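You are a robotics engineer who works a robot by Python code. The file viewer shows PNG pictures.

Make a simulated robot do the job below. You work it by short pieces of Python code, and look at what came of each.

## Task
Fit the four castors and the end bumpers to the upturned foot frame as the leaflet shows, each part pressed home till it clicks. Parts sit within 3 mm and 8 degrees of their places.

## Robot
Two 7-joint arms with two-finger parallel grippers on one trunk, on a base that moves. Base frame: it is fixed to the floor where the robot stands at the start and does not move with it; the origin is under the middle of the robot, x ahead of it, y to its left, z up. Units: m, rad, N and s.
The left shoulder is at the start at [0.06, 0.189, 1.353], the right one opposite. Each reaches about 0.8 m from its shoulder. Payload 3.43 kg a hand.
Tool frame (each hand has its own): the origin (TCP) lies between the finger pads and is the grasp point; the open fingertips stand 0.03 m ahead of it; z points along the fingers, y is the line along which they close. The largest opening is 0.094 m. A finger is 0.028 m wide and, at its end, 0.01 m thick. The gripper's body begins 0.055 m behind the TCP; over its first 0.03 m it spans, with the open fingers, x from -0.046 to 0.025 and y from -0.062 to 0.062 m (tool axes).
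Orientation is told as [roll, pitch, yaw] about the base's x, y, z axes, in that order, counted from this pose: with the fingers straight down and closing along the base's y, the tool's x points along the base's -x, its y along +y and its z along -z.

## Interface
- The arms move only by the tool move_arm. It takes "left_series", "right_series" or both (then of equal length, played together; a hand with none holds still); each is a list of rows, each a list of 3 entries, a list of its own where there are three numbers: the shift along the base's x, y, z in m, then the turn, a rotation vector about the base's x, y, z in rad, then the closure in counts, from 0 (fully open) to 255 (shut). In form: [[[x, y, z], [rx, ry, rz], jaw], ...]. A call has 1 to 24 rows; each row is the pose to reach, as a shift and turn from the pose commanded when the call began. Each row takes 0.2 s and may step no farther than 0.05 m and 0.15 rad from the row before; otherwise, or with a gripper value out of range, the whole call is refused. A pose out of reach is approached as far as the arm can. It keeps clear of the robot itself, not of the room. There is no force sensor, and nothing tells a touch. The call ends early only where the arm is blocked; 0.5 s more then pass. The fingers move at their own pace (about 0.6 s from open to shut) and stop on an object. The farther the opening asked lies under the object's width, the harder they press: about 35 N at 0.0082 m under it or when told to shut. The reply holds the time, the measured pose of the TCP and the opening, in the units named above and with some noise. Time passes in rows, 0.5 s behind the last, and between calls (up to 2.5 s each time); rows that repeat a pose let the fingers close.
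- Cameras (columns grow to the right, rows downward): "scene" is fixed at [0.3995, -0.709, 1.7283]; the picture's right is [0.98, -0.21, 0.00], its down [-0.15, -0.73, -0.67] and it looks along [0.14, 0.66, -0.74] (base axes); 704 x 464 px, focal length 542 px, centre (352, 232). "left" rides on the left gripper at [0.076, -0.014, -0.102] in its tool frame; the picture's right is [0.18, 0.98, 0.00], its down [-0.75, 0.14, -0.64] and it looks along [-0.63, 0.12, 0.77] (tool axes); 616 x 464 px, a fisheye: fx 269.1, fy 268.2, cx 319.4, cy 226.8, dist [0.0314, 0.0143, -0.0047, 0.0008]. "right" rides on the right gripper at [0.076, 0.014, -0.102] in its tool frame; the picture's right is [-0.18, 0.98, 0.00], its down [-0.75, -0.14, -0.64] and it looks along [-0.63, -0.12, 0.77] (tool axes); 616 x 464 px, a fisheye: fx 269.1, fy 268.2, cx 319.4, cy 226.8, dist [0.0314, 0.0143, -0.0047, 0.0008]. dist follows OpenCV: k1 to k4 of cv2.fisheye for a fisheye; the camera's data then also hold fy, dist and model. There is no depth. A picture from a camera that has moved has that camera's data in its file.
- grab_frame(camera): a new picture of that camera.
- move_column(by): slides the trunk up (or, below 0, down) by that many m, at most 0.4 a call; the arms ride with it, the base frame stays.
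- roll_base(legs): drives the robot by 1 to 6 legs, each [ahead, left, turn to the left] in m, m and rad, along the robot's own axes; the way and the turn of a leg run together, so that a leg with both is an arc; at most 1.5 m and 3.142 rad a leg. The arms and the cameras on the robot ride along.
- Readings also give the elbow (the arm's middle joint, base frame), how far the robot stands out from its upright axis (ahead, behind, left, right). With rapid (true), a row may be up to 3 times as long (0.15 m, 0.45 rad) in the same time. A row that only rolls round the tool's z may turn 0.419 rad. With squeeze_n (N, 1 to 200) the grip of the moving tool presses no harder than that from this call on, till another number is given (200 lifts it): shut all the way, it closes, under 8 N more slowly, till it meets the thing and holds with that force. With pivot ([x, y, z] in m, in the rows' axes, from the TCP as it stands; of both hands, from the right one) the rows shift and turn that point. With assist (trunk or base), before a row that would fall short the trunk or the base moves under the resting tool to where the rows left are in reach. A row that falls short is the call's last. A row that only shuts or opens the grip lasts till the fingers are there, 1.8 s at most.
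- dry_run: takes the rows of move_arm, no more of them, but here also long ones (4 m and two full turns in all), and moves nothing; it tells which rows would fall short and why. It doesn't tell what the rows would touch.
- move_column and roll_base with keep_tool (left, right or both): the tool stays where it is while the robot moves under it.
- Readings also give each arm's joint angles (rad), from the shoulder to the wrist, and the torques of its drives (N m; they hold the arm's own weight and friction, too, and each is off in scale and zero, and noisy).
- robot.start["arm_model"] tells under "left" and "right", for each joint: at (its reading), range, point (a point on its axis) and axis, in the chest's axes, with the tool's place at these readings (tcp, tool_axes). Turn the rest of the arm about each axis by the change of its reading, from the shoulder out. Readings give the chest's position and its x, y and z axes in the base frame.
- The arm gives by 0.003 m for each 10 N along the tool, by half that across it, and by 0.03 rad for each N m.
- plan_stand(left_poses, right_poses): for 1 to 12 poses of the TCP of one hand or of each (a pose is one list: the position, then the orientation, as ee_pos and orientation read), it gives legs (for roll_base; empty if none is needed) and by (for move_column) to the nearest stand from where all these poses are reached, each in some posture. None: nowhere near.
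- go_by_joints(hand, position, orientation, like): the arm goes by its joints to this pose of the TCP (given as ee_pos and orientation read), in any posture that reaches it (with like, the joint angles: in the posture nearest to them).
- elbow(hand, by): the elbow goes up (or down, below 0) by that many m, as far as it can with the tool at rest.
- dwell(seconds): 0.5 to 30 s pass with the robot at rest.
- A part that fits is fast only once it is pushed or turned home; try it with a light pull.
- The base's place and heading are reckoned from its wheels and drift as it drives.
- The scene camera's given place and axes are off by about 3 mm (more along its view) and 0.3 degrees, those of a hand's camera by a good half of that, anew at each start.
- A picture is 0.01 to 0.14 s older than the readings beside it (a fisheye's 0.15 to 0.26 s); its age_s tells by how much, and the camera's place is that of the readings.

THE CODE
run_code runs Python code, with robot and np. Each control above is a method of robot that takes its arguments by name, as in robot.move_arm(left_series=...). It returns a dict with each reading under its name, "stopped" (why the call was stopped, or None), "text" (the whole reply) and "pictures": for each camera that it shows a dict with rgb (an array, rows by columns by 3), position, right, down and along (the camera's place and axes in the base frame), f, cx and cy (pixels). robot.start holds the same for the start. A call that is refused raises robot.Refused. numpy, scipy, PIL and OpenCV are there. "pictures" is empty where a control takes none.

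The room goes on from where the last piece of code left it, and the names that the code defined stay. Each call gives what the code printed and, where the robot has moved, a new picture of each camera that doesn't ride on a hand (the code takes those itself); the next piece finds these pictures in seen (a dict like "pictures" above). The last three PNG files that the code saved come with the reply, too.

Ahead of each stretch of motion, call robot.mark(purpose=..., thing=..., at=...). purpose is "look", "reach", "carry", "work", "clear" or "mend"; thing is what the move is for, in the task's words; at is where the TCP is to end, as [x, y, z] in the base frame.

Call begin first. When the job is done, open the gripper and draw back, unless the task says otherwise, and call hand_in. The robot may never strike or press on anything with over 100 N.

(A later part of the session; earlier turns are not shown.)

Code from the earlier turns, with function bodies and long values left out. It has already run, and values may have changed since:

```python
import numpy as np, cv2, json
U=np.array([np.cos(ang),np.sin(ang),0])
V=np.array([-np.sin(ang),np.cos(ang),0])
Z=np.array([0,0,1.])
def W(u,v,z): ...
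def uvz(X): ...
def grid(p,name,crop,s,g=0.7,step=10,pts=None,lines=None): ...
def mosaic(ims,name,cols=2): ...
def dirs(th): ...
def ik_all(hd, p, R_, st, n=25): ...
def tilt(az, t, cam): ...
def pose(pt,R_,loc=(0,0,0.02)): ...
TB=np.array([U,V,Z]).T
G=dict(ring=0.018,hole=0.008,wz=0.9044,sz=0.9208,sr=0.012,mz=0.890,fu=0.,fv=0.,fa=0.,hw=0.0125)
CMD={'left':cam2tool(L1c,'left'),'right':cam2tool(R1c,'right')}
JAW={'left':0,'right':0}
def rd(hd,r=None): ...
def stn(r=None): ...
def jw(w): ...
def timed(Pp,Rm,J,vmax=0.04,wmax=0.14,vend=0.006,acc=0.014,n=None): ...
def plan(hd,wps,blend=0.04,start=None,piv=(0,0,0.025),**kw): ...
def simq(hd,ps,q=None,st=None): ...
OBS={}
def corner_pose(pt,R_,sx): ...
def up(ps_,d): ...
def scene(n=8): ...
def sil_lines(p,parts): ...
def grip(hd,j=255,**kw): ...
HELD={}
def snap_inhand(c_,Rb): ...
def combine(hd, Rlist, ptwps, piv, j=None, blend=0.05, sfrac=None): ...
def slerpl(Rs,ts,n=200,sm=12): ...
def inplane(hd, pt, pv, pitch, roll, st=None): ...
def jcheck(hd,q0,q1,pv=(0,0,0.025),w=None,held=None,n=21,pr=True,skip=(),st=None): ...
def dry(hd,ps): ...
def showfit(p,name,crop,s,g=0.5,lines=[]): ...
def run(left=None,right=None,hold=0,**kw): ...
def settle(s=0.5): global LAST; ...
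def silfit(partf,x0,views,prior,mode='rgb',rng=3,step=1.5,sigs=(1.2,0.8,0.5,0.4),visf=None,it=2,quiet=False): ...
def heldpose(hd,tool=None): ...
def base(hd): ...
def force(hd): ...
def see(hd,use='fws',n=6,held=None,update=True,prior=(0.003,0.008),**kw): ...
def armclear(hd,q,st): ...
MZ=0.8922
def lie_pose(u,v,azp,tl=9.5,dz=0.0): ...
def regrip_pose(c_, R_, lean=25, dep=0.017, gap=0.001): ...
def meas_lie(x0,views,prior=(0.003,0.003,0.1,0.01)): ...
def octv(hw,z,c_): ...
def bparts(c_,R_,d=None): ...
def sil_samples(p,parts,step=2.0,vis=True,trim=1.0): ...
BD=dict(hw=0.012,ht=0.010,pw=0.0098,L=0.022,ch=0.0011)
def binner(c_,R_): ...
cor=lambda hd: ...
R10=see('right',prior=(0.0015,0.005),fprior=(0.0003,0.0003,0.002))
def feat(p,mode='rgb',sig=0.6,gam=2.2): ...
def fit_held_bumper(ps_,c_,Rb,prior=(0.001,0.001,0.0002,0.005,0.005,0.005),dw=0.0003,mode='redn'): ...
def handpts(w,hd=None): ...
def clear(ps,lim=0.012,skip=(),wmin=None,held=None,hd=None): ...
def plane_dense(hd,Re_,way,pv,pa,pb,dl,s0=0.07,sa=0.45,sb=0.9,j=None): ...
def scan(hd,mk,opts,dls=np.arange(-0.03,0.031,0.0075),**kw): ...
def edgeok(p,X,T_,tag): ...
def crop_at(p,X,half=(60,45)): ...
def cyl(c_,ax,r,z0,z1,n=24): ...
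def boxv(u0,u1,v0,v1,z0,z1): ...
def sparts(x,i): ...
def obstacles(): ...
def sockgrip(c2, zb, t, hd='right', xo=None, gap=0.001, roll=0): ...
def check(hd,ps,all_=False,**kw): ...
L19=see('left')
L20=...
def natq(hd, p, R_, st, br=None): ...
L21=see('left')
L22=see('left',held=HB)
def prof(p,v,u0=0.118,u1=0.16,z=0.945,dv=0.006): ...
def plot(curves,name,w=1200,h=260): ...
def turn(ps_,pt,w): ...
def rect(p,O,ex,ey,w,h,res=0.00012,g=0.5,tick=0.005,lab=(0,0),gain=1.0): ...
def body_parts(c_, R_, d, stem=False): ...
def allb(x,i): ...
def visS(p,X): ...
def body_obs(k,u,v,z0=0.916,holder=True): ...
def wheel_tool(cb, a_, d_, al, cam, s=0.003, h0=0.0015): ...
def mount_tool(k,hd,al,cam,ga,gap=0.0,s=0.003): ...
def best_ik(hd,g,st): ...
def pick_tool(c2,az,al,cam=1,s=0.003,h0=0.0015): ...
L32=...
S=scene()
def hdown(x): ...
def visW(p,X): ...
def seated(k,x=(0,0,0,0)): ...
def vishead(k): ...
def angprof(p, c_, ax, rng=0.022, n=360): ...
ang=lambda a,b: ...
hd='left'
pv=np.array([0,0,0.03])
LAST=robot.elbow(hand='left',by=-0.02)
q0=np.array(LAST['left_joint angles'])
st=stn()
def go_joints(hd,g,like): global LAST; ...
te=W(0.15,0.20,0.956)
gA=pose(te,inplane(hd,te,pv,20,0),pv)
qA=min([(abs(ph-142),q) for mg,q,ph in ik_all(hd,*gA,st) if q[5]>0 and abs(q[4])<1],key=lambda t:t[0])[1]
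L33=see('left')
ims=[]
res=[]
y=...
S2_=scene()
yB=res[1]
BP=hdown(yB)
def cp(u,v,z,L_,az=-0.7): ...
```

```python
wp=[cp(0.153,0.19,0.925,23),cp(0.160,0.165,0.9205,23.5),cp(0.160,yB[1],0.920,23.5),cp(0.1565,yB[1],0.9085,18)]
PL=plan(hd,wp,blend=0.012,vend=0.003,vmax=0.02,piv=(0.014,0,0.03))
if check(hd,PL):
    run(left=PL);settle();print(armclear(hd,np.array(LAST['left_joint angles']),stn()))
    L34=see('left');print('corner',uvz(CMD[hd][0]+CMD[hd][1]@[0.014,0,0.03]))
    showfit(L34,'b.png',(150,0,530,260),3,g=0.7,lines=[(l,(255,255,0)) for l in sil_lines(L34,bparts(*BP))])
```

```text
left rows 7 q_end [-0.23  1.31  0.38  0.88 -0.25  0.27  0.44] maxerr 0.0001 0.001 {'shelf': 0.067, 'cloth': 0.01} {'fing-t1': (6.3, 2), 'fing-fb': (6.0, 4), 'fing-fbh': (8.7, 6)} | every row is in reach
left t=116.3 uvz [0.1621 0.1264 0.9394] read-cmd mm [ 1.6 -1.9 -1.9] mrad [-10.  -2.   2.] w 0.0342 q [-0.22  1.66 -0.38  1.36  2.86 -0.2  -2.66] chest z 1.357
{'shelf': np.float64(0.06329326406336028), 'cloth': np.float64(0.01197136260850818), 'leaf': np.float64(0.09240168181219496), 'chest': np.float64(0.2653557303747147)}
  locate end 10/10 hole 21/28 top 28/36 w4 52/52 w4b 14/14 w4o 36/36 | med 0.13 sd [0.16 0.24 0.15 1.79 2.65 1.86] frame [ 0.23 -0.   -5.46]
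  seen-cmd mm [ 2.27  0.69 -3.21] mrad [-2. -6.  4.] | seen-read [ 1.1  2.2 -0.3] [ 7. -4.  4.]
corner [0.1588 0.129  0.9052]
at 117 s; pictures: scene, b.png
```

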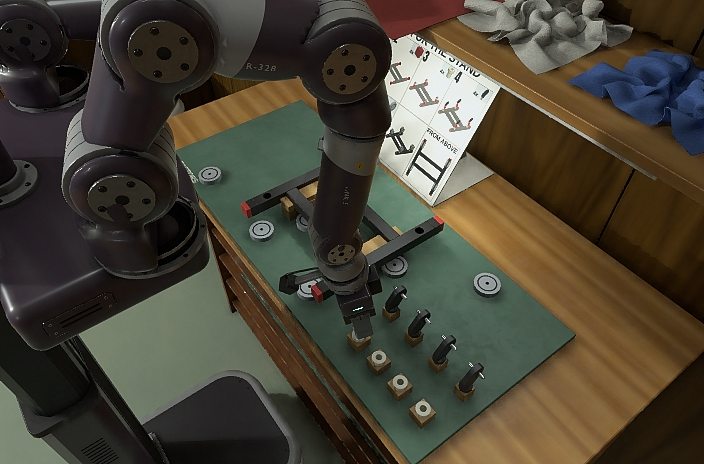

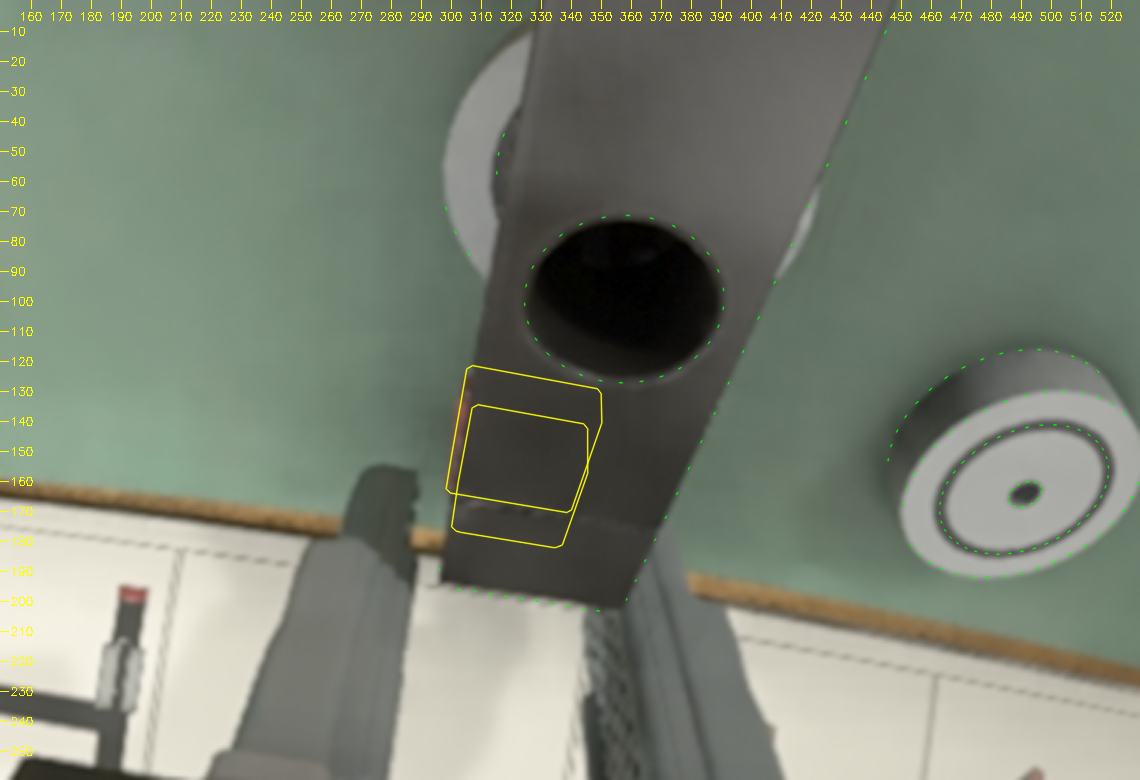

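```python
g=up(CMD[hd],U*-0.0016+V*-0.0005+Z*-0.0008)
ps=[(*g,jw(0.028))];print(dry(hd,ps))
run(left=ps);grip(hd,255,squeeze_n=6);settle()
L35=see('left');print('corner',uvz(CMD[hd][0]+CMD[hd][1]@[0.014,0,0.03]))
showfit(L35,'b.png',(230,90,420,230),6,g=0.7,lines=[(l,(255,255,0)) for l in sil_lines(L35,bparts(*BP))]);
```

```text
every row is in reach
left t=117.5 uvz [0.1598 0.126  0.9398] read-cmd mm [-1.3 -2.5  2.5] mrad [-7.  4. -4.] w 0.0283 q [-0.22  1.66 -0.38  1.37  2.85 -0.19 -2.66] chest z 1.357
left t=119.0 uvz [0.1602 0.1258 0.9398] read-cmd mm [-0.9 -2.7  2.5] mrad [-4. 10. -6.] w 0.0196 q [-0.22  1.66 -0.38  1.36  2.86 -0.2  -2.66] chest z 1.357
  locate end 8/9 hole 24/28 top 19/19 w4 52/52 w4b 11/12 w4o 36/36 | med 0.09 sd [0.19 0.25 0.17 2.04 2.91 2.11] frame [ 0.28 -0.09 -1.85]
  seen-cmd mm [-0.28 -0.29  1.04] mrad [-1.  6. -7.] | seen-read [ 0.8  2.5 -1.4] [ 3. -4. -1.]
corner [0.1569 0.1283 0.9055]
at 120 s; pictures: scene, b.png
```

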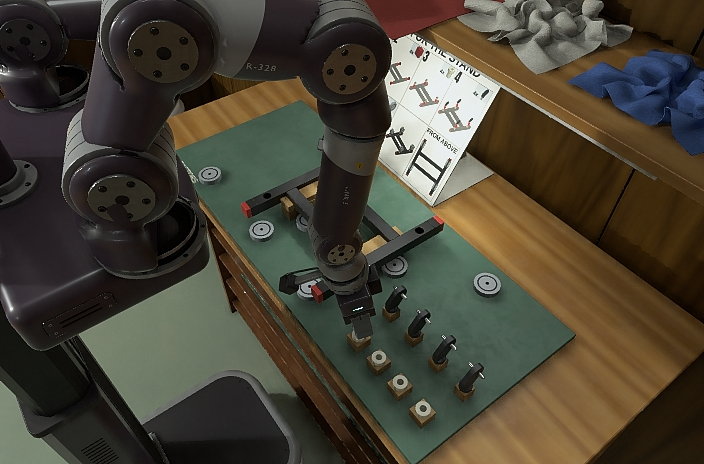

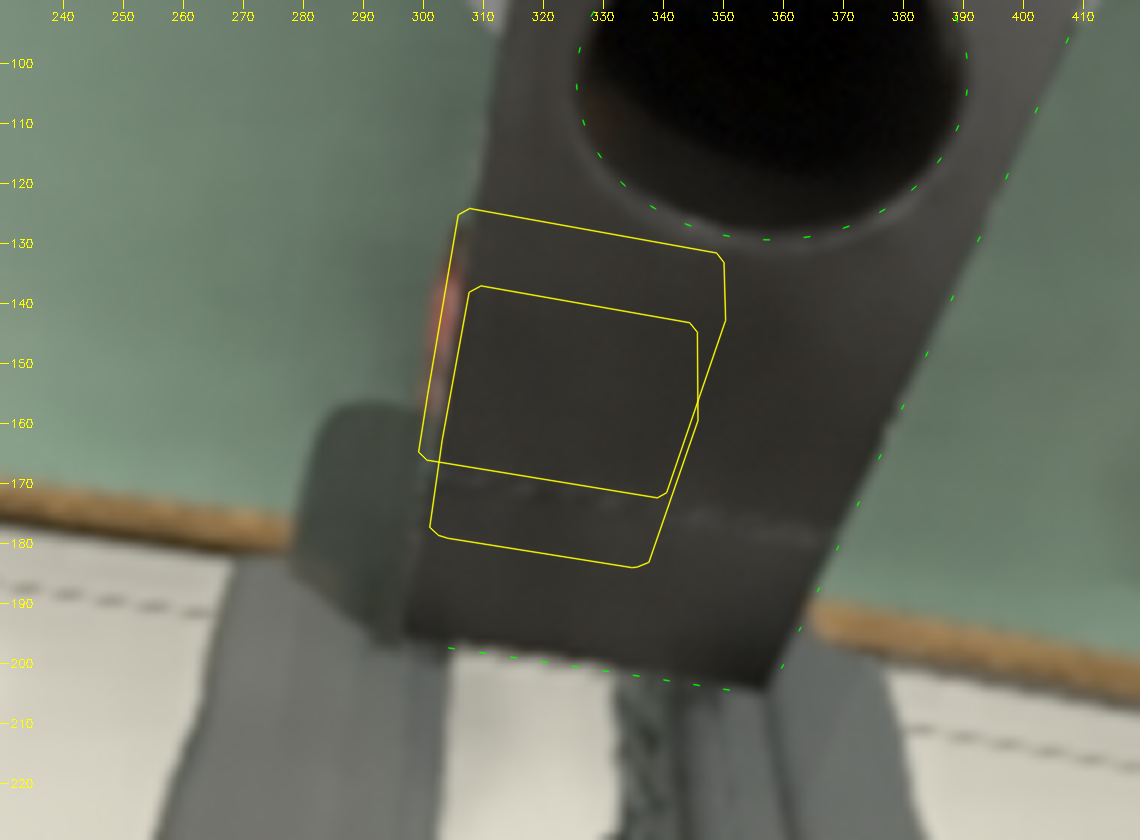

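```python
OBS.pop('fb');OBS.pop('fbh')
t,R_=CMD[hd];c_=R_.T@(BP[0]-t);c_[1]=0;HELD[hd]=snap_inhand(c_,R_.T@BP[1]);print(HELD[hd])
hb_t=np.concatenate(bparts(*HELD[hd]));pvc=np.array([0.014,0,0.03])
def on_mat(R_,u,v,dz):
    p=W(u,v,0)-R_@pvc;return p+Z*(MZ+dz-(hb_t@R_.T+p)[:,2].min()),R_
gT=on_mat(tilt(-1.5,54,-1),-0.02,0.222,0.002);cT=gT[0]+gT[1]@pvc;c0=t+R_@pvc;print(uvz(cT))
way=[(0.1,c0+U*0.004+Z*0.004+V*0.002),(0.3,W(0.162,0.175,0.922)),(0.42,W(0.13,0.205,0.932)),(0.75,W(0.03,0.222,0.935)),(1,cT)]
Rl=slerpl([R_,tilt(1,19.5,-1),tilt(8,24,-1),tilt(10,30,-1),tilt(3,46,-1),gT[1]],[0,0.1,0.3,0.42,0.75,1],sm=6)
PL=timed(*combine(hd,Rl,way,pvc),vend=0.003,vmax=0.035)
check(hd,PL,all_=True,held=hb_t,wmin=0.0196)
```

```text
(array([0.0192, 0.    , 0.0423]), array([[-0.9512,  0.    , -0.3087],
       [ 0.    ,  1.    ,  0.    ],
       [ 0.3087,  0.    , -0.9512]]))
[-0.02    0.222   0.9122]
    [-0.23  1.53 -0.14  1.26  2.64 -0.18 -2.42] 0.0 0.0
    [-0.18  1.38  0.09  1.22  2.17 -0.13 -1.91] 0.0001 0.0
    [-0.15  1.04  0.75  0.88  1.73 -0.13 -1.47] 0.0 0.0
    [-0.12  0.79  1.3   0.54  1.53 -0.14 -1.28] 0.0 0.0
    [-0.11  0.6   1.66  0.2   1.23 -0.14 -1.03] 0.0819 0.128
    [-0.1   0.21  1.66  0.99  0.23 -0.54 -0.05] 0.0747 0.119
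    [-0.09  0.61  1.47  1.05  0.15 -0.77 -0.  ] 0.0 0.0
    [-0.07  0.7   1.43  1.17  0.07 -1.03  0.02] 0.0 0.0
    [-0.06  0.83  1.38  1.21  0.03 -1.2   0.01] 0.0 0.0
    [-0.05  0.91  1.33  1.24  0.02 -1.28  0.01] 0.0 0.0
left rows 10 q_end [-0.05  0.91  1.33  1.24  0.02 -1.28  0.01] maxerr 0.0819 0.128 {'shelf': 0.063, 'cloth': 0.011} {'fing-t1': (8.0, 0), 'held-t1': (10.5, 0), 'held-mat': (2.0, 9), 'held-w4': (7.3, 2)} | every row is in reach
at 120 s; pictures: scene
```

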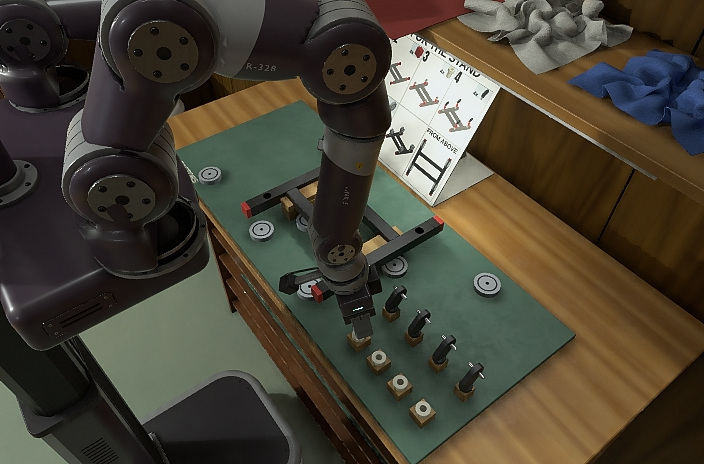

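```python
def worst_cloth(hd,ps):
    st=stn();out=[]
    for p,R_,j in ps:
        o=ik_all(hd,p,R_,st);out.append(round(1e3*min(armclear(hd,t[1],st)['cloth'] for t in o)) if o else None)
    return out
way=[(0.1,c0+U*0.0035+Z*0.003+V*0.002),(0.3,W(0.163,0.175,0.924)),(0.42,W(0.135,0.2,0.937)),(0.75,W(0.03,0.222,0.937)),(1,cT)]
Rl=slerpl([R_,tilt(1,20,-1),tilt(8,25.5,-1),tilt(10,31,-1),tilt(3,46,-1),gT[1]],[0,0.1,0.3,0.42,0.75,1],sm=6)
PL=timed(*combine(hd,Rl,way,pvc),vend=0.002,vmax=0.03,acc=0.007)
wc=worst_cloth(hd,PL);print(wc,clear(PL,held=hb_t,wmin=0.0196,hd=hd))
if min(wc)>=11 and dry(hd,PL).startswith('every'):
    robot.mark(purpose='mend',thing='fallen end bumper',at=gT[0].tolist())
    run(left=PL);settle();HB=[(hb_t.min(0)-0.002,hb_t.max(0)+0.002)]
    L36=see('left',held=HB);c_,Rb=heldpose(hd);print('low',np.concatenate(bparts(c_,Rb))[:,2].min()-MZ)
    showfit(L36,'b.png',(150,40,530,260),3,g=0.7,lines=[(l,(255,255,0)) for l in sil_lines(L36,bparts(c_,Rb))])
```

```text
[18, 16, 14, 17, 33, 52, 60, 51, 54, 54, 54, 59, 65] {'fing-t1': (6.1, 0), 'held-t1': (10.8, 0), 'held-mat': (1.4, 0), 'held-w4': (11.5, 3)}
left t=124.2 uvz [-0.0364  0.2227  0.9428] read-cmd mm [-0.4  0.3  1.6] mrad [-9. -2. -0.] w 0.0196 q [-0.04  1.83 -0.35  2.35  0.   -1.63  0.01] chest z 1.3562
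  locate bot 55/59 top 16/17 w6b 15/16 w6o 32/36 | med 0.17 sd [1.29 0.78 0.45 5.03 2.35 4.17] frame [ 0.27 -0.02 -3.72]
  seen-cmd mm [1.83 0.   2.58] mrad [-1. -4.  9.] | seen-read [ 2.1 -0.5  0.9] [ 8. -2. 10.]
low 0.004544996585617023
at 125 s; pictures: scene, b.png
```

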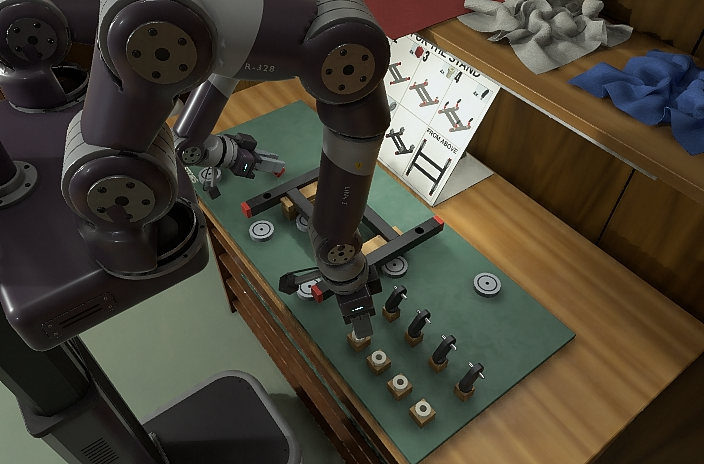

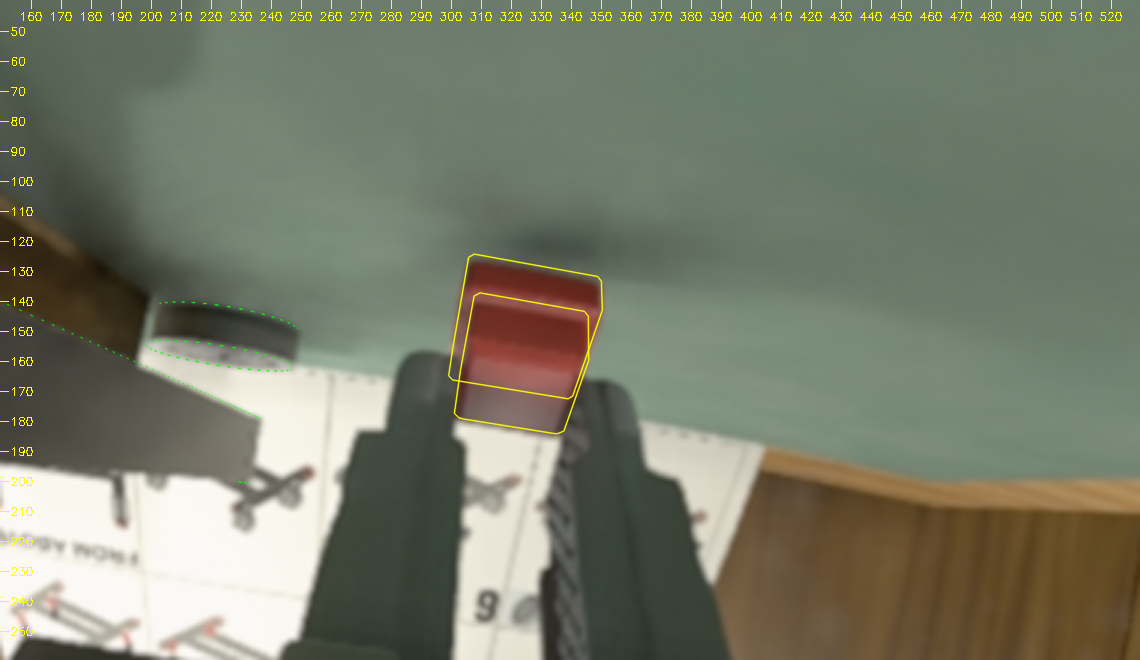

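```python
p0,R0_=CMD[hd];ell=0.0234;aF=dirs(np.radians(-1.5))[0]
def arcp(ph,pre): ph=np.radians(ph);return p0+Z*(-0.0045-pre+ell*(np.cos(ph)-np.cos(np.radians(10))))+aF*ell*(np.sin(ph)-np.sin(np.radians(10)))
ps=[(p0-Z*0.003,R0_,255)]+[(arcp(ph,pre),R0_,255) for ph,pre in((10,0.0012),(4,0.0017),(-3,0.0018),(-10,0.0017),(-18,0.0015),(-26,0.0012))]
print(clear(ps,hd=hd,wmin=0.0196),dry(hd,ps))
base(hd);run(left=ps);print(force(hd));settle()
L37=see('left',held=[([-0.005,-0.014,0.015],[0.04,0.014,0.055])])
y=silfit(lambda x,i:bparts(*lie_pose(x[0],x[1],x[2],np.degrees(x[3]))),[-0.008,0.222,np.radians(178.5),np.radians(-20)],[L37],[0.004,0.002,0.03,0.3],rng=5,mode='redn');print(y[:2],np.degrees(y[2:]))
mosaic([grid(L36,None,(270,100,380,200),6),grid(L37,None,(270,100,380,200),6,lines=sil_lines(L37,bparts(*lie_pose(y[0],y[1],y[2],np.degrees(y[3])))))],'a.png')
S=scene();grid(S,'b.png',crop_at(S,W(-0.02,0.222,0.905),(25,20)),14);
```

```text
{'cam-mat': (7.4, 6)} every row is in reach
left t=126.5 uvz [-0.0501  0.2229  0.9352] read-cmd mm [-1.5  0.3 -0.7] mrad [ -5.  -5. -13.] w 0.0196 q [-0.04  1.87 -0.33  2.34  0.   -1.69  0.01] chest z 1.3562
[-0.7196  0.0151 -5.47  ]
  locate bot 60/66 top 61/65 w1 3/6 w1o 10/10 w6b 16/16 w6o 33/36 | med 0.19 sd [0.13 0.51 0.12 1.27 0.66 2.9 ] frame [ 0.27 -0.39 -1.76]
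  seen-cmd mm [-2.87  0.85 -0.16] mrad [ -3.  -4. -11.] | seen-read [-1.1  0.9  0.6] [1. 0. 1.]
Traceback (most recent call last):
  File "code149", line 7, in <module>
    y=silfit(lambda x,i:bparts(*lie_pose(x[0],x[1],x[2],np.degrees(x[3]))),[-0.008,0.222,np.radians(178.5),np.radians(-20)],[L37],[0.004,0.002,0.03,0.3],rng=5,mode='redn');print(y[:2],np.degrees(y[2:]))
  File "code47", line 11, in silfit
    cand=[np.concatenate([c_[j] for c_ in cs]) for j in range(4)]
          ~~~~~~~~~~~~~~^^^^^^^^^^^^^^^^^^^^^^
ValueError: need at least one array to concatenate
at 127 s; pictures: scene
```

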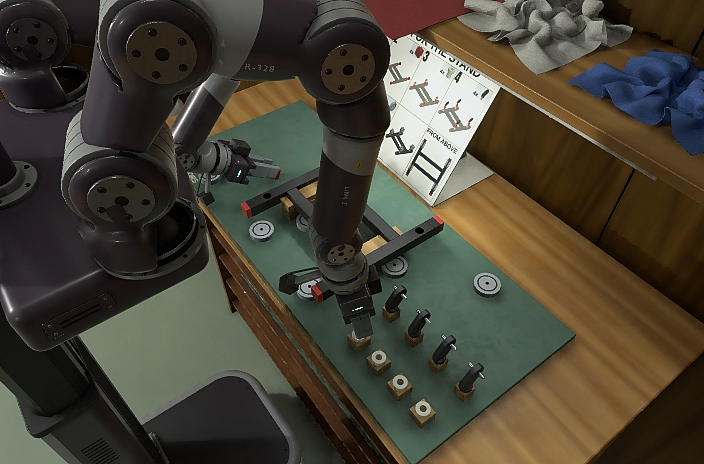

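```python
L37.pop('held',None);ims=[grid(L36,None,(270,100,380,200),6)]
for t0_ in(-20,-45,-55):
    y=silfit(lambda x,i:bparts(*lie_pose(x[0],x[1],x[2],np.degrees(x[3]))),[-0.015,0.2228,np.radians(178),np.radians(t0_)],[L37],[0.004,0.002,0.03,0.3],rng=5,mode='redn');print(y[:2],np.degrees(y[2:]))
    ims.append(grid(L37,None,(270,100,380,200),6,lines=sil_lines(L37,bparts(*lie_pose(y[0],y[1],y[2],np.degrees(y[3]))))))
ims[1]=grid(L37,None,(270,100,380,200),6)
mosaic(ims,'a.png')
S=scene();grid(S,'b.png',crop_at(S,W(-0.02,0.222,0.905),(25,20)),14);
```

```text
sil 45/48 med 0.14 sd [ 0.23  0.29 23.57  4.87]
[-0.0136  0.2228] [179.2942 -18.6759]
  sil 47/49 med 0.13 sd [ 0.23  0.14 23.65  4.87]
[-0.0137  0.2228] [179.1586 -18.7189]
  sil 31/50 med 0.13 sd [ 0.25  0.15 18.97 29.09]
[-0.0075  0.2226] [178.5835 -77.1011]
at 127 s; pictures: a.png, b.png
```

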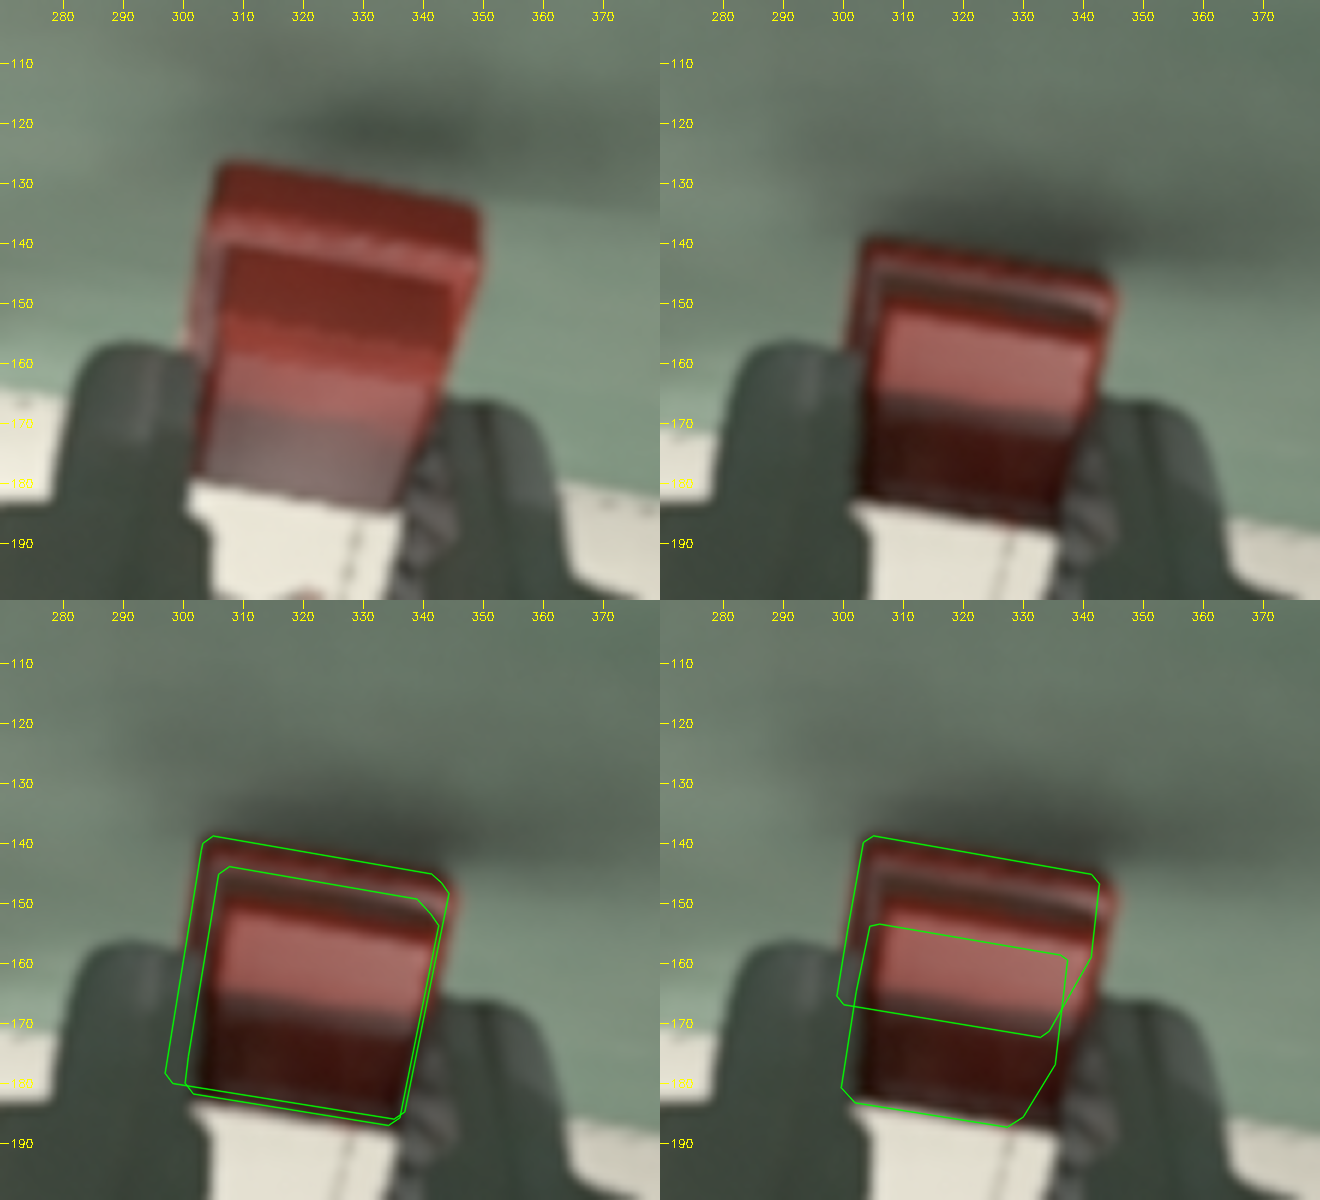

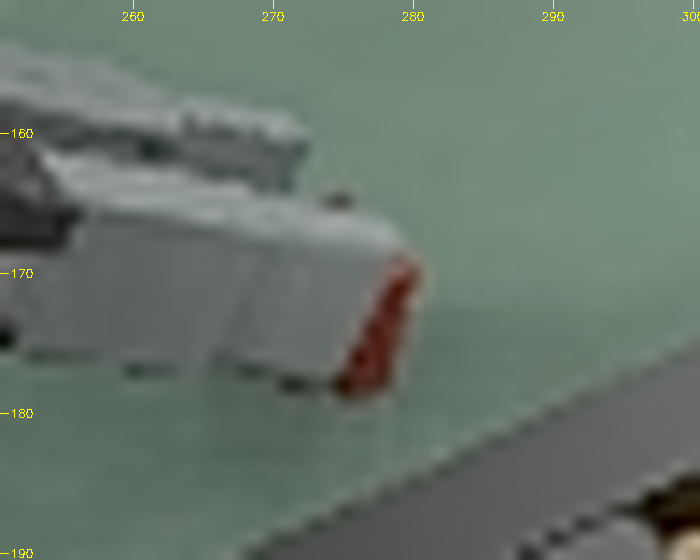

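```python
run(left=[(*up(CMD[hd],Z*0.001),255)][:0]+[(*up(CMD[hd],Z*0.0008),jw(0.036))],squeeze_n=200);settle();HELD.pop(hd)
L38=see('left')
ims=[grid(L38,None,(270,100,380,200),6)]
for t0_ in(0,16):
    y=silfit(lambda x,i:bparts(*lie_pose(x[0],x[1],x[2],np.degrees(x[3]))),[-0.017,0.2228,np.radians(178.5),np.radians(t0_)],[L38],[0.004,0.002,0.05,0.1],rng=5,mode='redn');print(y[:2],np.degrees(y[2:]))
    ims.append(grid(L38,None,(270,100,380,200),6,lines=sil_lines(L38,bparts(*lie_pose(y[0],y[1],y[2],np.degrees(y[3]))))))
S=scene();ims.append(cv2.resize(grid(S,None,crop_at(S,W(-0.02,0.222,0.905),(22,20)),14),ims[0].shape[1::-1]));mosaic(ims,'a.png')
```

```text
left t=127.9 uvz [-0.0523  0.222   0.9362] read-cmd mm [-0.7 -1.7 -0.3] mrad [-8.  6. -1.] w 0.0355 q [-0.04  1.87 -0.32  2.34  0.   -1.69  0.01] chest z 1.3562
  locate bot 43/50 top 42/45 w1 8/8 w1o 8/10 w4b 7/14 w4o 16/28 w6b 15/15 w6o 18/23 | med 0.24 sd [0.12 0.47 0.1  1.01 0.66 2.78] frame [ 0.28 -0.24 -3.47]
  seen-cmd mm [-1.6  -0.93 -0.52] mrad [ 0.  3. 12.] | seen-read [-0.9  0.5 -0.2] [ 8. -3. 13.]
  sil 54/77 med 0.16 sd [ 0.92  0.06 12.09  7.92]
[-0.0207  0.2234] [179.2373  12.5901]
  sil 81/86 med 0.17 sd [ 0.21  0.13 12.3   5.02]
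[-0.0247  0.2233] [179.6469  14.2548]
at 128 s; pictures: scene, a.png
```

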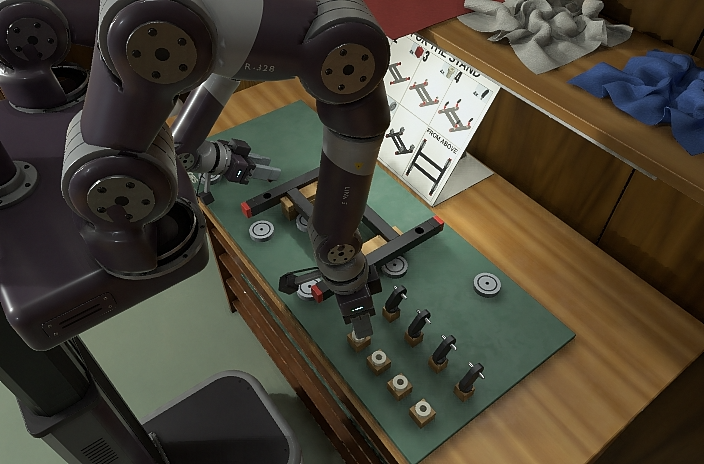

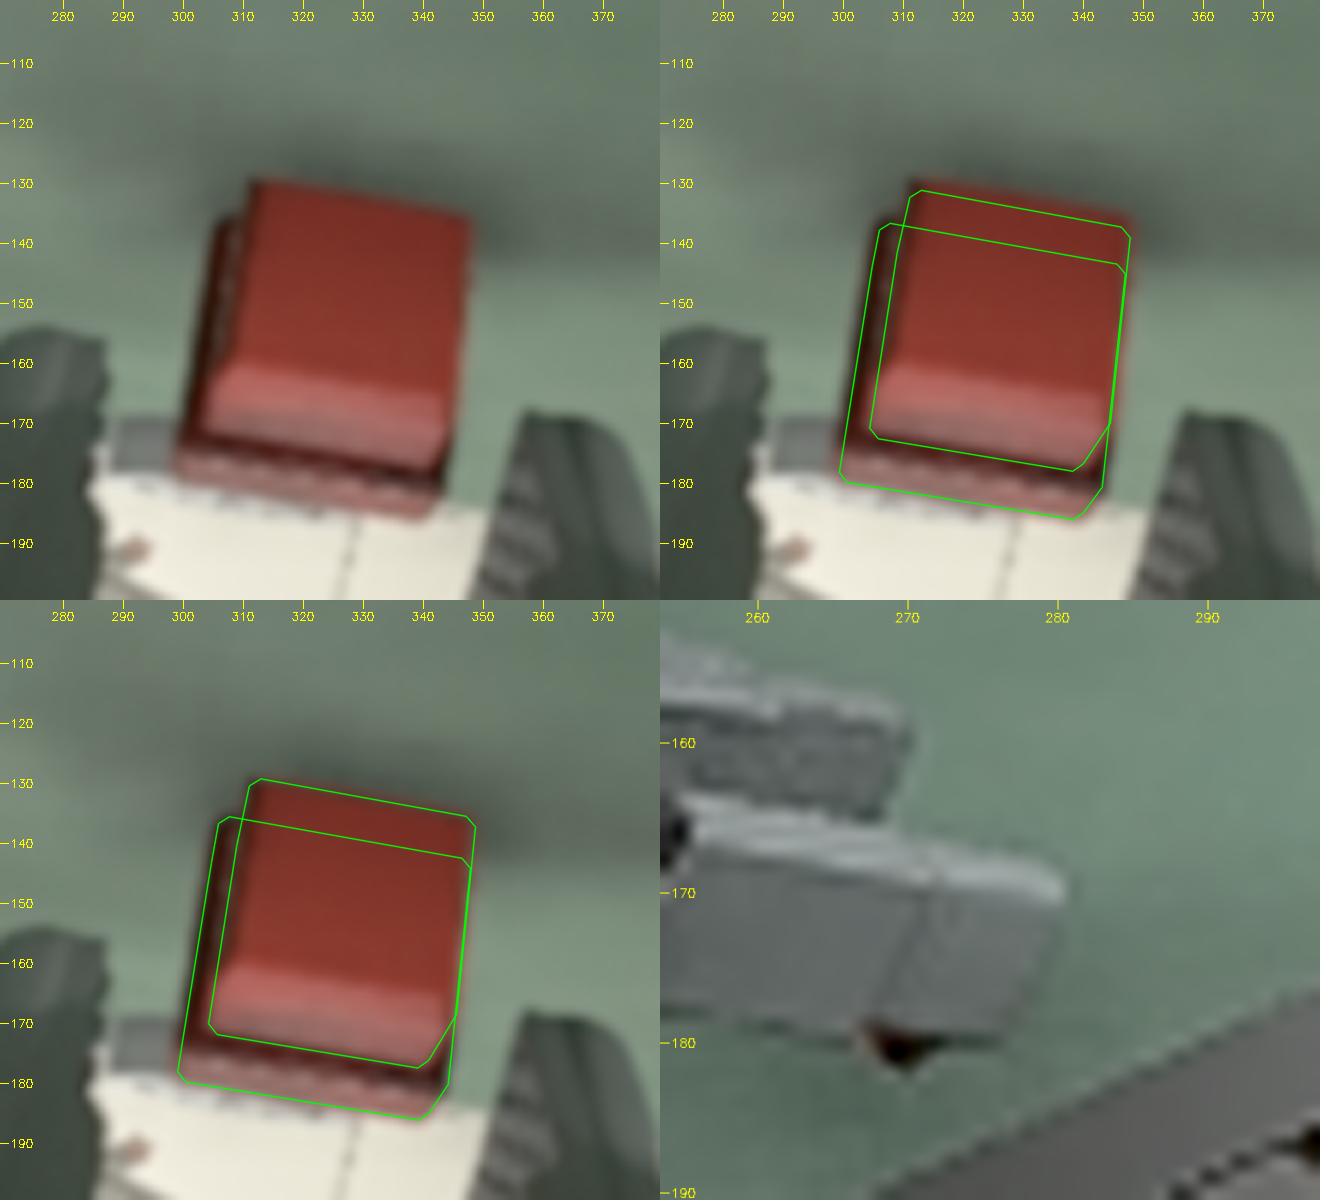

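```python
LBm=lie_pose(-0.0243,0.2233,np.radians(179.3),15.5)
gR=regrip_pose(*LBm,30,0.0135,0.0025)
PL=plan(hd,[(*gR,jw(0.034))],vend=0.003,piv=(0.014,0,0.03))
if check(hd,PL):
    run(left=PL);settle();L39=see('left');S=scene()
    def fitlie(views,x0,pr=(0.003,0.002,0.05,0.02,0.0003)):
        y=silfit(lambda x,i:bparts(*lie_pose(x[0],x[1],x[2],np.degrees(x[3])),dict(BD,hw=BD['hw']+x[4],pw=BD['pw']+x[4])),x0,views,pr,rng=4,mode='redn');print(y[:2],np.degrees(y[2:4]),y[4]);return y
    y=fitlie([L38,L39],[-0.0243,0.2233,np.radians(179.3),np.radians(15.5),0]);y1=fitlie([L39],y);fitlie([L21],[-0.0656,0.2208,np.radians(178.2),np.radians(15.5),0]);fitlie([L19,L20,L21],[-0.0656,0.2208,np.radians(178.2),np.radians(15.5),0])
    P_=bparts(*lie_pose(y[0],y[1],y[2],np.degrees(y[3])))
    a=grid(L39,None,(270,100,380,200),6,lines=sil_lines(L39,P_));mosaic([a,cv2.resize(grid(S,None,crop_at(S,W(-0.03,0.222,0.905),(16,15)),20,lines=sil_lines(S,P_)),a.shape[1::-1])],'a.png')
```

```text
left rows 3 q_end [-0.06  1.54  0.05  2.15  0.03 -1.39  0.02] maxerr 0.0000 0.000 {'cloth': 0.054} {} | every row is in reach
left t=129.6 uvz [-0.0341  0.2244  0.9356] read-cmd mm [ 1.1  1.  -1.3] mrad [ -2.   1. -15.] w 0.0346 q [-0.04  1.75 -0.35  2.36  0.   -1.41  0.  ] chest z 1.3562
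  locate bot 34/35 top 78/103 w4b 9/14 w4o 21/30 w6b 8/10 w6o 16/16 xtop 49/54 | med 0.21 sd [0.75 0.68 0.09 0.81 0.62 3.75] frame [ 0.15 -0.75 -1.34]
  seen-cmd mm [ 2.54  0.93 -0.88] mrad [  2.   1. -16.] | seen-read [1.5 0.3 0.5] [ 4. -0. -2.]
  sil 171/187 med 0.38 sd [0.21 0.06 5.38 7.41 0.04]
[-0.0242  0.2235] [179.3707  14.6746] 5.116949037581863e-05
  sil 102/105 med 0.26 sd [ 0.24  0.09  7.14 12.87  0.04]
[-0.0257  0.2232] [178.3167  19.7103] -0.00018096763979987294
  sil 96/101 med 0.19 sd [ 0.36  0.13 11.44 11.91  0.06]
[-0.0663  0.2209] [180.0921  17.8778] -0.00013631989192656736
  sil 233/296 med 0.31 sd [0.04 0.05 4.28 3.48 0.02]
[-0.0658  0.221 ] [179.9804  16.8682] -2.5918522096177024e-07
at 130 s; pictures: scene, a.png
```

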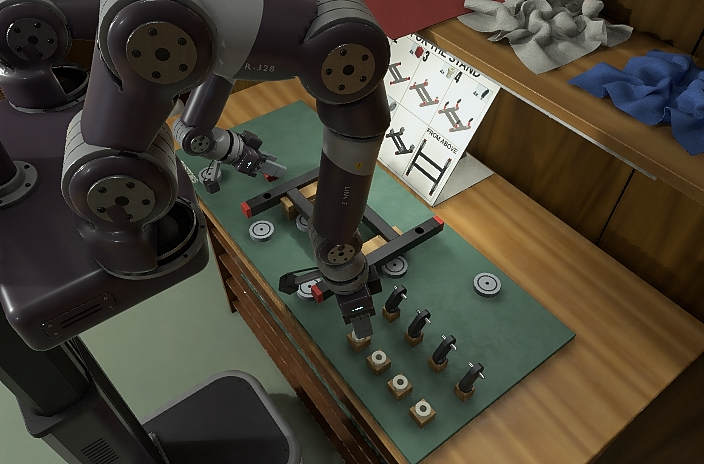

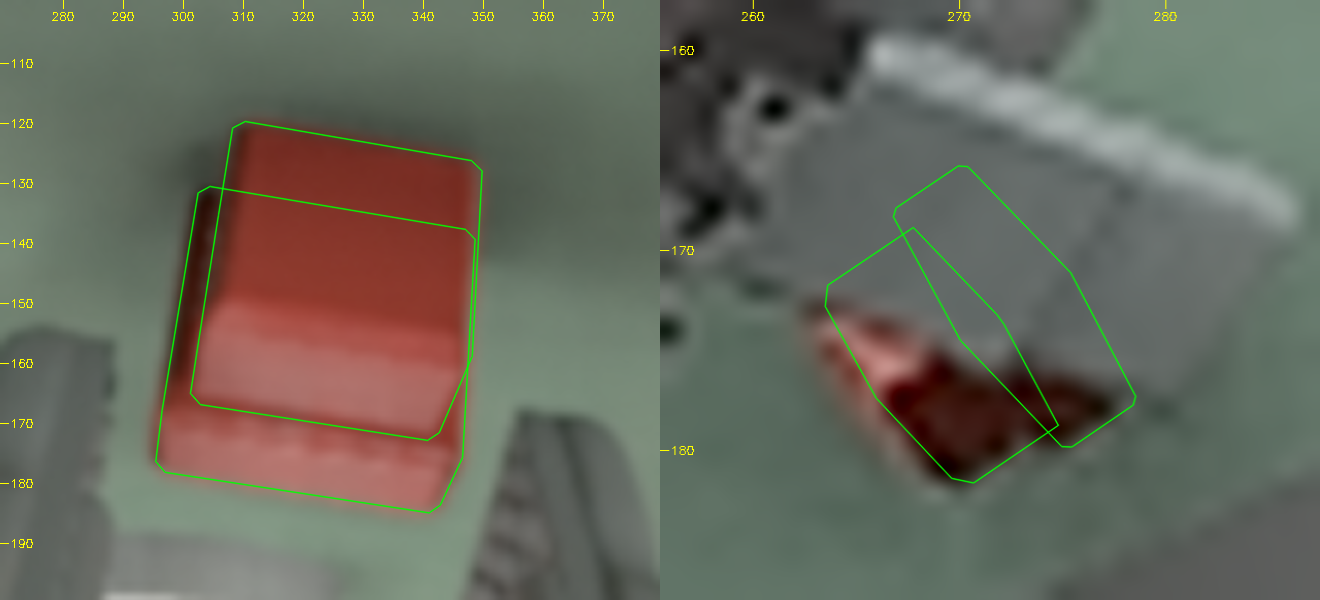

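```python
pr=(0.003,0.002,0.05,0.002,0.0003)
ya=fitlie([L21],[-0.0656,0.2208,np.radians(179),np.radians(16.5),0],pr);yb=fitlie([L39],[-0.025,0.2233,np.radians(179),np.radians(16.5),0],pr)
def fgap(tool,LB_):
    # where the finger's +x edge crosses the head's top face: distance short of the shoulder, and corner depth
    t,R_=tool;c_,Rb=LB_;ax=Rb[:,2];upv=max([s*Rb[:,i] for i in(0,1) for s in(1,-1)],key=lambda v:v[2]);cor=t+R_@[0.014,0,0.03]-c_;dep=0.012-cor@upv;s=dep/(-R_[:,2]@upv)
    return round((0.01-(cor-R_[:,2]*s)@ax)*1e3,2),round(dep*1e3,2),round(np.degrees(np.arcsin(-R_[:,2]@ax)),1),round(((t-c_)@R_[:,1])*1e3,2)
LBm=lie_pose(yb[0],yb[1],yb[2],16.5);print('now gap,dep,lean,y',fgap(CMD[hd],LBm))
print('first try',fgap((np.zeros(3),np.eye(3)),(np.zeros(3),np.eye(3))) if 0 else '',fgap(L22['tool'],lie_pose(-0.0658,0.221,np.radians(179),16.5)))
print('FR',fgap(R10['tool'],(R10['tool'][0]+R10['tool'][1]@np.array([0.0107,0.0005,0.0258]),R10['tool'][1]@np.array([[-0.4133,-0.0068,0.9105],[-0.0001,1.,0.0074],[-0.9106,0.003,-0.4133]]))))
```

```text
sil 97/102 med 0.23 sd [ 0.13  0.11 10.31  1.98  0.03]
[-0.0656  0.221 ] [180.4098  16.5514] -3.2860410991469705e-05
  sil 101/104 med 0.37 sd [0.1  0.09 7.76 1.99 0.03]
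[-0.0246  0.2235] [179.2396  16.5571] 3.275504741533495e-07
now gap,dep,lean,y (np.float64(4.13), np.float64(15.43), np.float64(28.9), np.float64(0.98))
first try  (np.float64(0.93), np.float64(17.48), np.float64(34.3), np.float64(-0.54))
FR (np.float64(0.93), np.float64(17.19), np.float64(24.4), np.float64(-0.5))
at 130 s; pictures: none, as the robot has not moved
```

```python
gR2=regrip_pose(*LBm,30,0.0148,0.0026);pvv=np.array([0.014,0,0.022])
run(left=[(*gR2,jw(0.03))]);grip(hd);settle()
L40=see('left',held=[([0.005,-0.014,0.005],[0.04,0.014,0.045])],prior=(0.002,0.008));L40.pop('held')
yb=fitlie([L40],yb,pr);LBm=lie_pose(yb[0],yb[1],yb[2],16.5);print('gap,dep,lean,y',fgap(CMD[hd],LBm))
t,R_=CMD[hd];c_,Rb=snap_inhand(R_.T@(LBm[0]-t),R_.T@LBm[1]);print(c_,np.round(Rb,3))
c2,Rb2,qs=fit_held_bumper([L40],c_,Rb,prior=(0.001,0.0005,0.001,0.02,0.01,0.01));print(c2,np.round(Rb2,3))
grid(qs[0],'a.png',(270,105,380,200),9,lines=sil_lines(qs[0],bparts(c2,Rb2)));
```

```text
left t=130.9 uvz [-0.0365  0.2228  0.9368] read-cmd mm [-1.6 -0.8  0.8] mrad [-12.   6.   2.] w 0.0297 q [-0.05  1.76 -0.35  2.36  0.02 -1.44  0.03] chest z 1.3562
left t=131.5 uvz [-0.0365  0.2228  0.937 ] read-cmd mm [-1.6 -0.8  1. ] mrad [-3.  2.  4.] w 0.0238 q [-0.05  1.76 -0.34  2.36  0.02 -1.44  0.03] chest z 1.3562
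  locate bot 45/51 end 5/8 top 47/70 w4o 4/17 w6b 15/16 w6o 24/27 xtop 32/47 | med 0.25 sd [0.74 0.65 0.11 0.92 0.6  3.63] frame [ 0.13 -0.31 -4.31]
  seen-cmd mm [ 1.26 -2.17 -1.33] mrad [-15.  -6.  16.] | seen-read [ 2.8 -1.4 -2.5] [-11.  -8.  13.]
  sil 78/102 med 0.35 sd [0.1  0.1  7.66 1.98 0.03]
[-0.03    0.2222] [184.8659  16.6034] -0.000932617001509252
gap,dep,lean,y (np.float64(6.62), np.float64(17.99), np.float64(30.1), np.float64(-1.22))
[0.0172 0.     0.0211] [[-0.503  0.     0.864]
 [ 0.     1.     0.   ]
 [-0.864  0.    -0.503]]
  sil 102/104 med 0.23 sd [0.53 0.13 0.76 7.64 9.81 5.56 0.09]
  inhand d [ -0.12  -0.05   0.13  22.62  -3.34 -33.42  -0.63]
[ 0.0173 -0.      0.0212] [[-0.5    0.003  0.866]
 [-0.033  0.999 -0.023]
 [-0.865 -0.04  -0.5  ]]
at 132 s; pictures: scene, a.png
```

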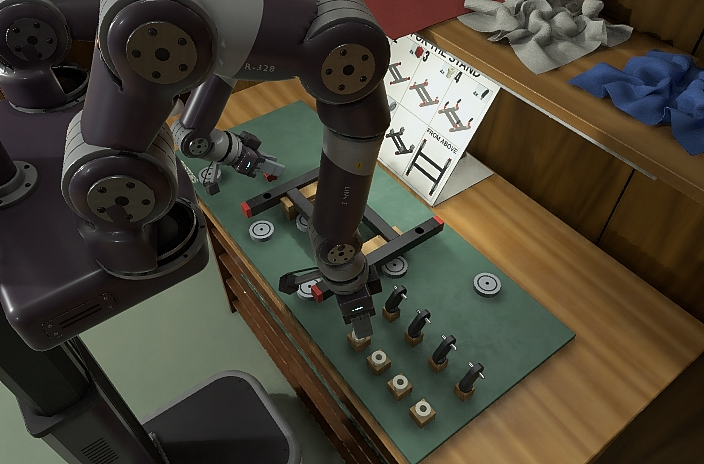

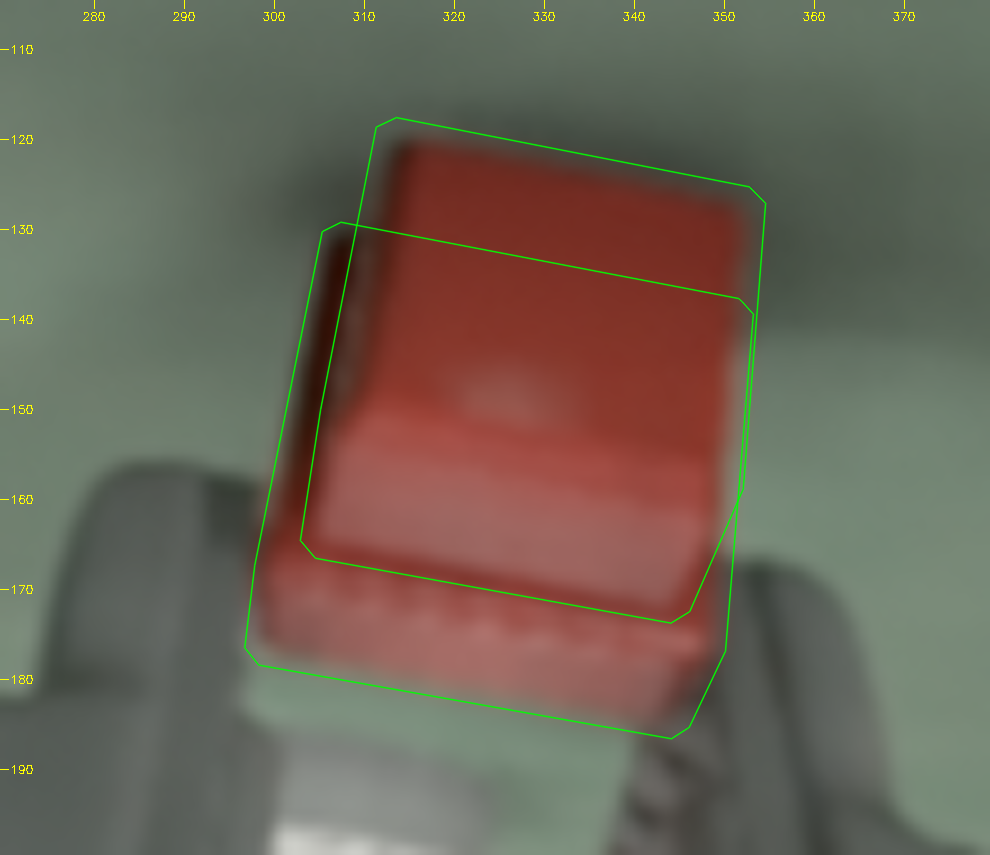

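```python
LB0=lie_pose(-0.0246,0.2235,np.radians(179.2),16.5);c_,Rb=snap_inhand(gR2[1].T@(LB0[0]-gR2[0]),gR2[1].T@LB0[1]);print('planned',c_)
c2,Rb2,qs=fit_held_bumper([L40],c_,Rb,prior=(0.0015,0.0005,0.002,0.02,0.01,0.02),dw=0.00005);print(c2,np.round(Rb2,3))
def fgap_t(c_,Rb):
    ax=Rb[:,2];upv=Rb[:,0] if Rb[2,0]<0 else -Rb[:,0];cor=np.array([0.014,0,0.03])-c_;dep=0.012-cor@upv;s=dep/(-upv[2]);return np.round([(0.01-(cor-Z*s)@ax)*1e3,dep*1e3,np.degrees(np.arcsin(-ax[2]))],2)
print(fgap_t(c2,Rb2))
c3,Rb3,_=fit_held_bumper([L22],np.array([0.013,0.0003,0.0242]),np.array([[-0.55,0,0.835],[0,1,0],[-0.835,0,-0.55]]),prior=(0.0015,0.0005,0.002,0.02,0.01,0.02),dw=0.00005);print(c3,fgap_t(c3,Rb3))
grid(qs[0],'a.png',(270,105,380,200),9,lines=sil_lines(qs[0],bparts(c2,Rb2)));
CMD[hd]=gR2;G['fu'],G['fv'],G['fa']=0.00015,-0.0003,-0.0033
L40b=see('left',held=[([0.005,-0.014,0.005],[0.04,0.014,0.045])],prior=(0.0012,0.005),fprior=(0.0003,0.0003,0.001),update=False)
print('by reading',fgap((rd(hd)[0]+TB@np.array([0.0012,0.0005,0.0003]),rd(hd)[1]),LB0))
```

```text
planned [0.0136 0.     0.027 ]
  sil 95/101 med 0.29 sd [ 0.36  0.14  0.5  11.91  9.87  8.34  0.05]
  inhand d [ -0.49   0.68   0.86  28.4   -4.86 -37.32  -0.01]
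[0.0146 0.0007 0.027 ] [[-0.496  0.006  0.868]
 [-0.037  0.999 -0.028]
 [-0.868 -0.046 -0.495]]
[ 3.8  14.28 29.68]
  sil 91/93 med 0.21 sd [ 0.32  0.15  0.55 12.33  9.62  8.13  0.05]
  inhand d [-0.38 -0.04 -0.62  8.57 -0.71 -1.82 -0.01]
[0.0127 0.0003 0.0249] [ 0.54 17.01 33.32]
  locate bot 48/55 end 4/8 top 53/78 w4o 11/13 w6b 15/16 w6o 26/27 xtop 38/47 | med 0.28 sd [0.62 0.4  0.1  0.79 0.52 2.08] frame [ 0.17 -0.04 -3.89]
  seen-cmd mm [ 0.28 -1.59 -0.16] mrad [-2. -7. 18.] | seen-read [ 1.8 -1.  -1.3] [  3. -10.  16.]
by reading (np.float64(3.3), np.float64(13.42), np.float64(29.9), np.float64(-0.5))
at 132 s; pictures: a.png
```

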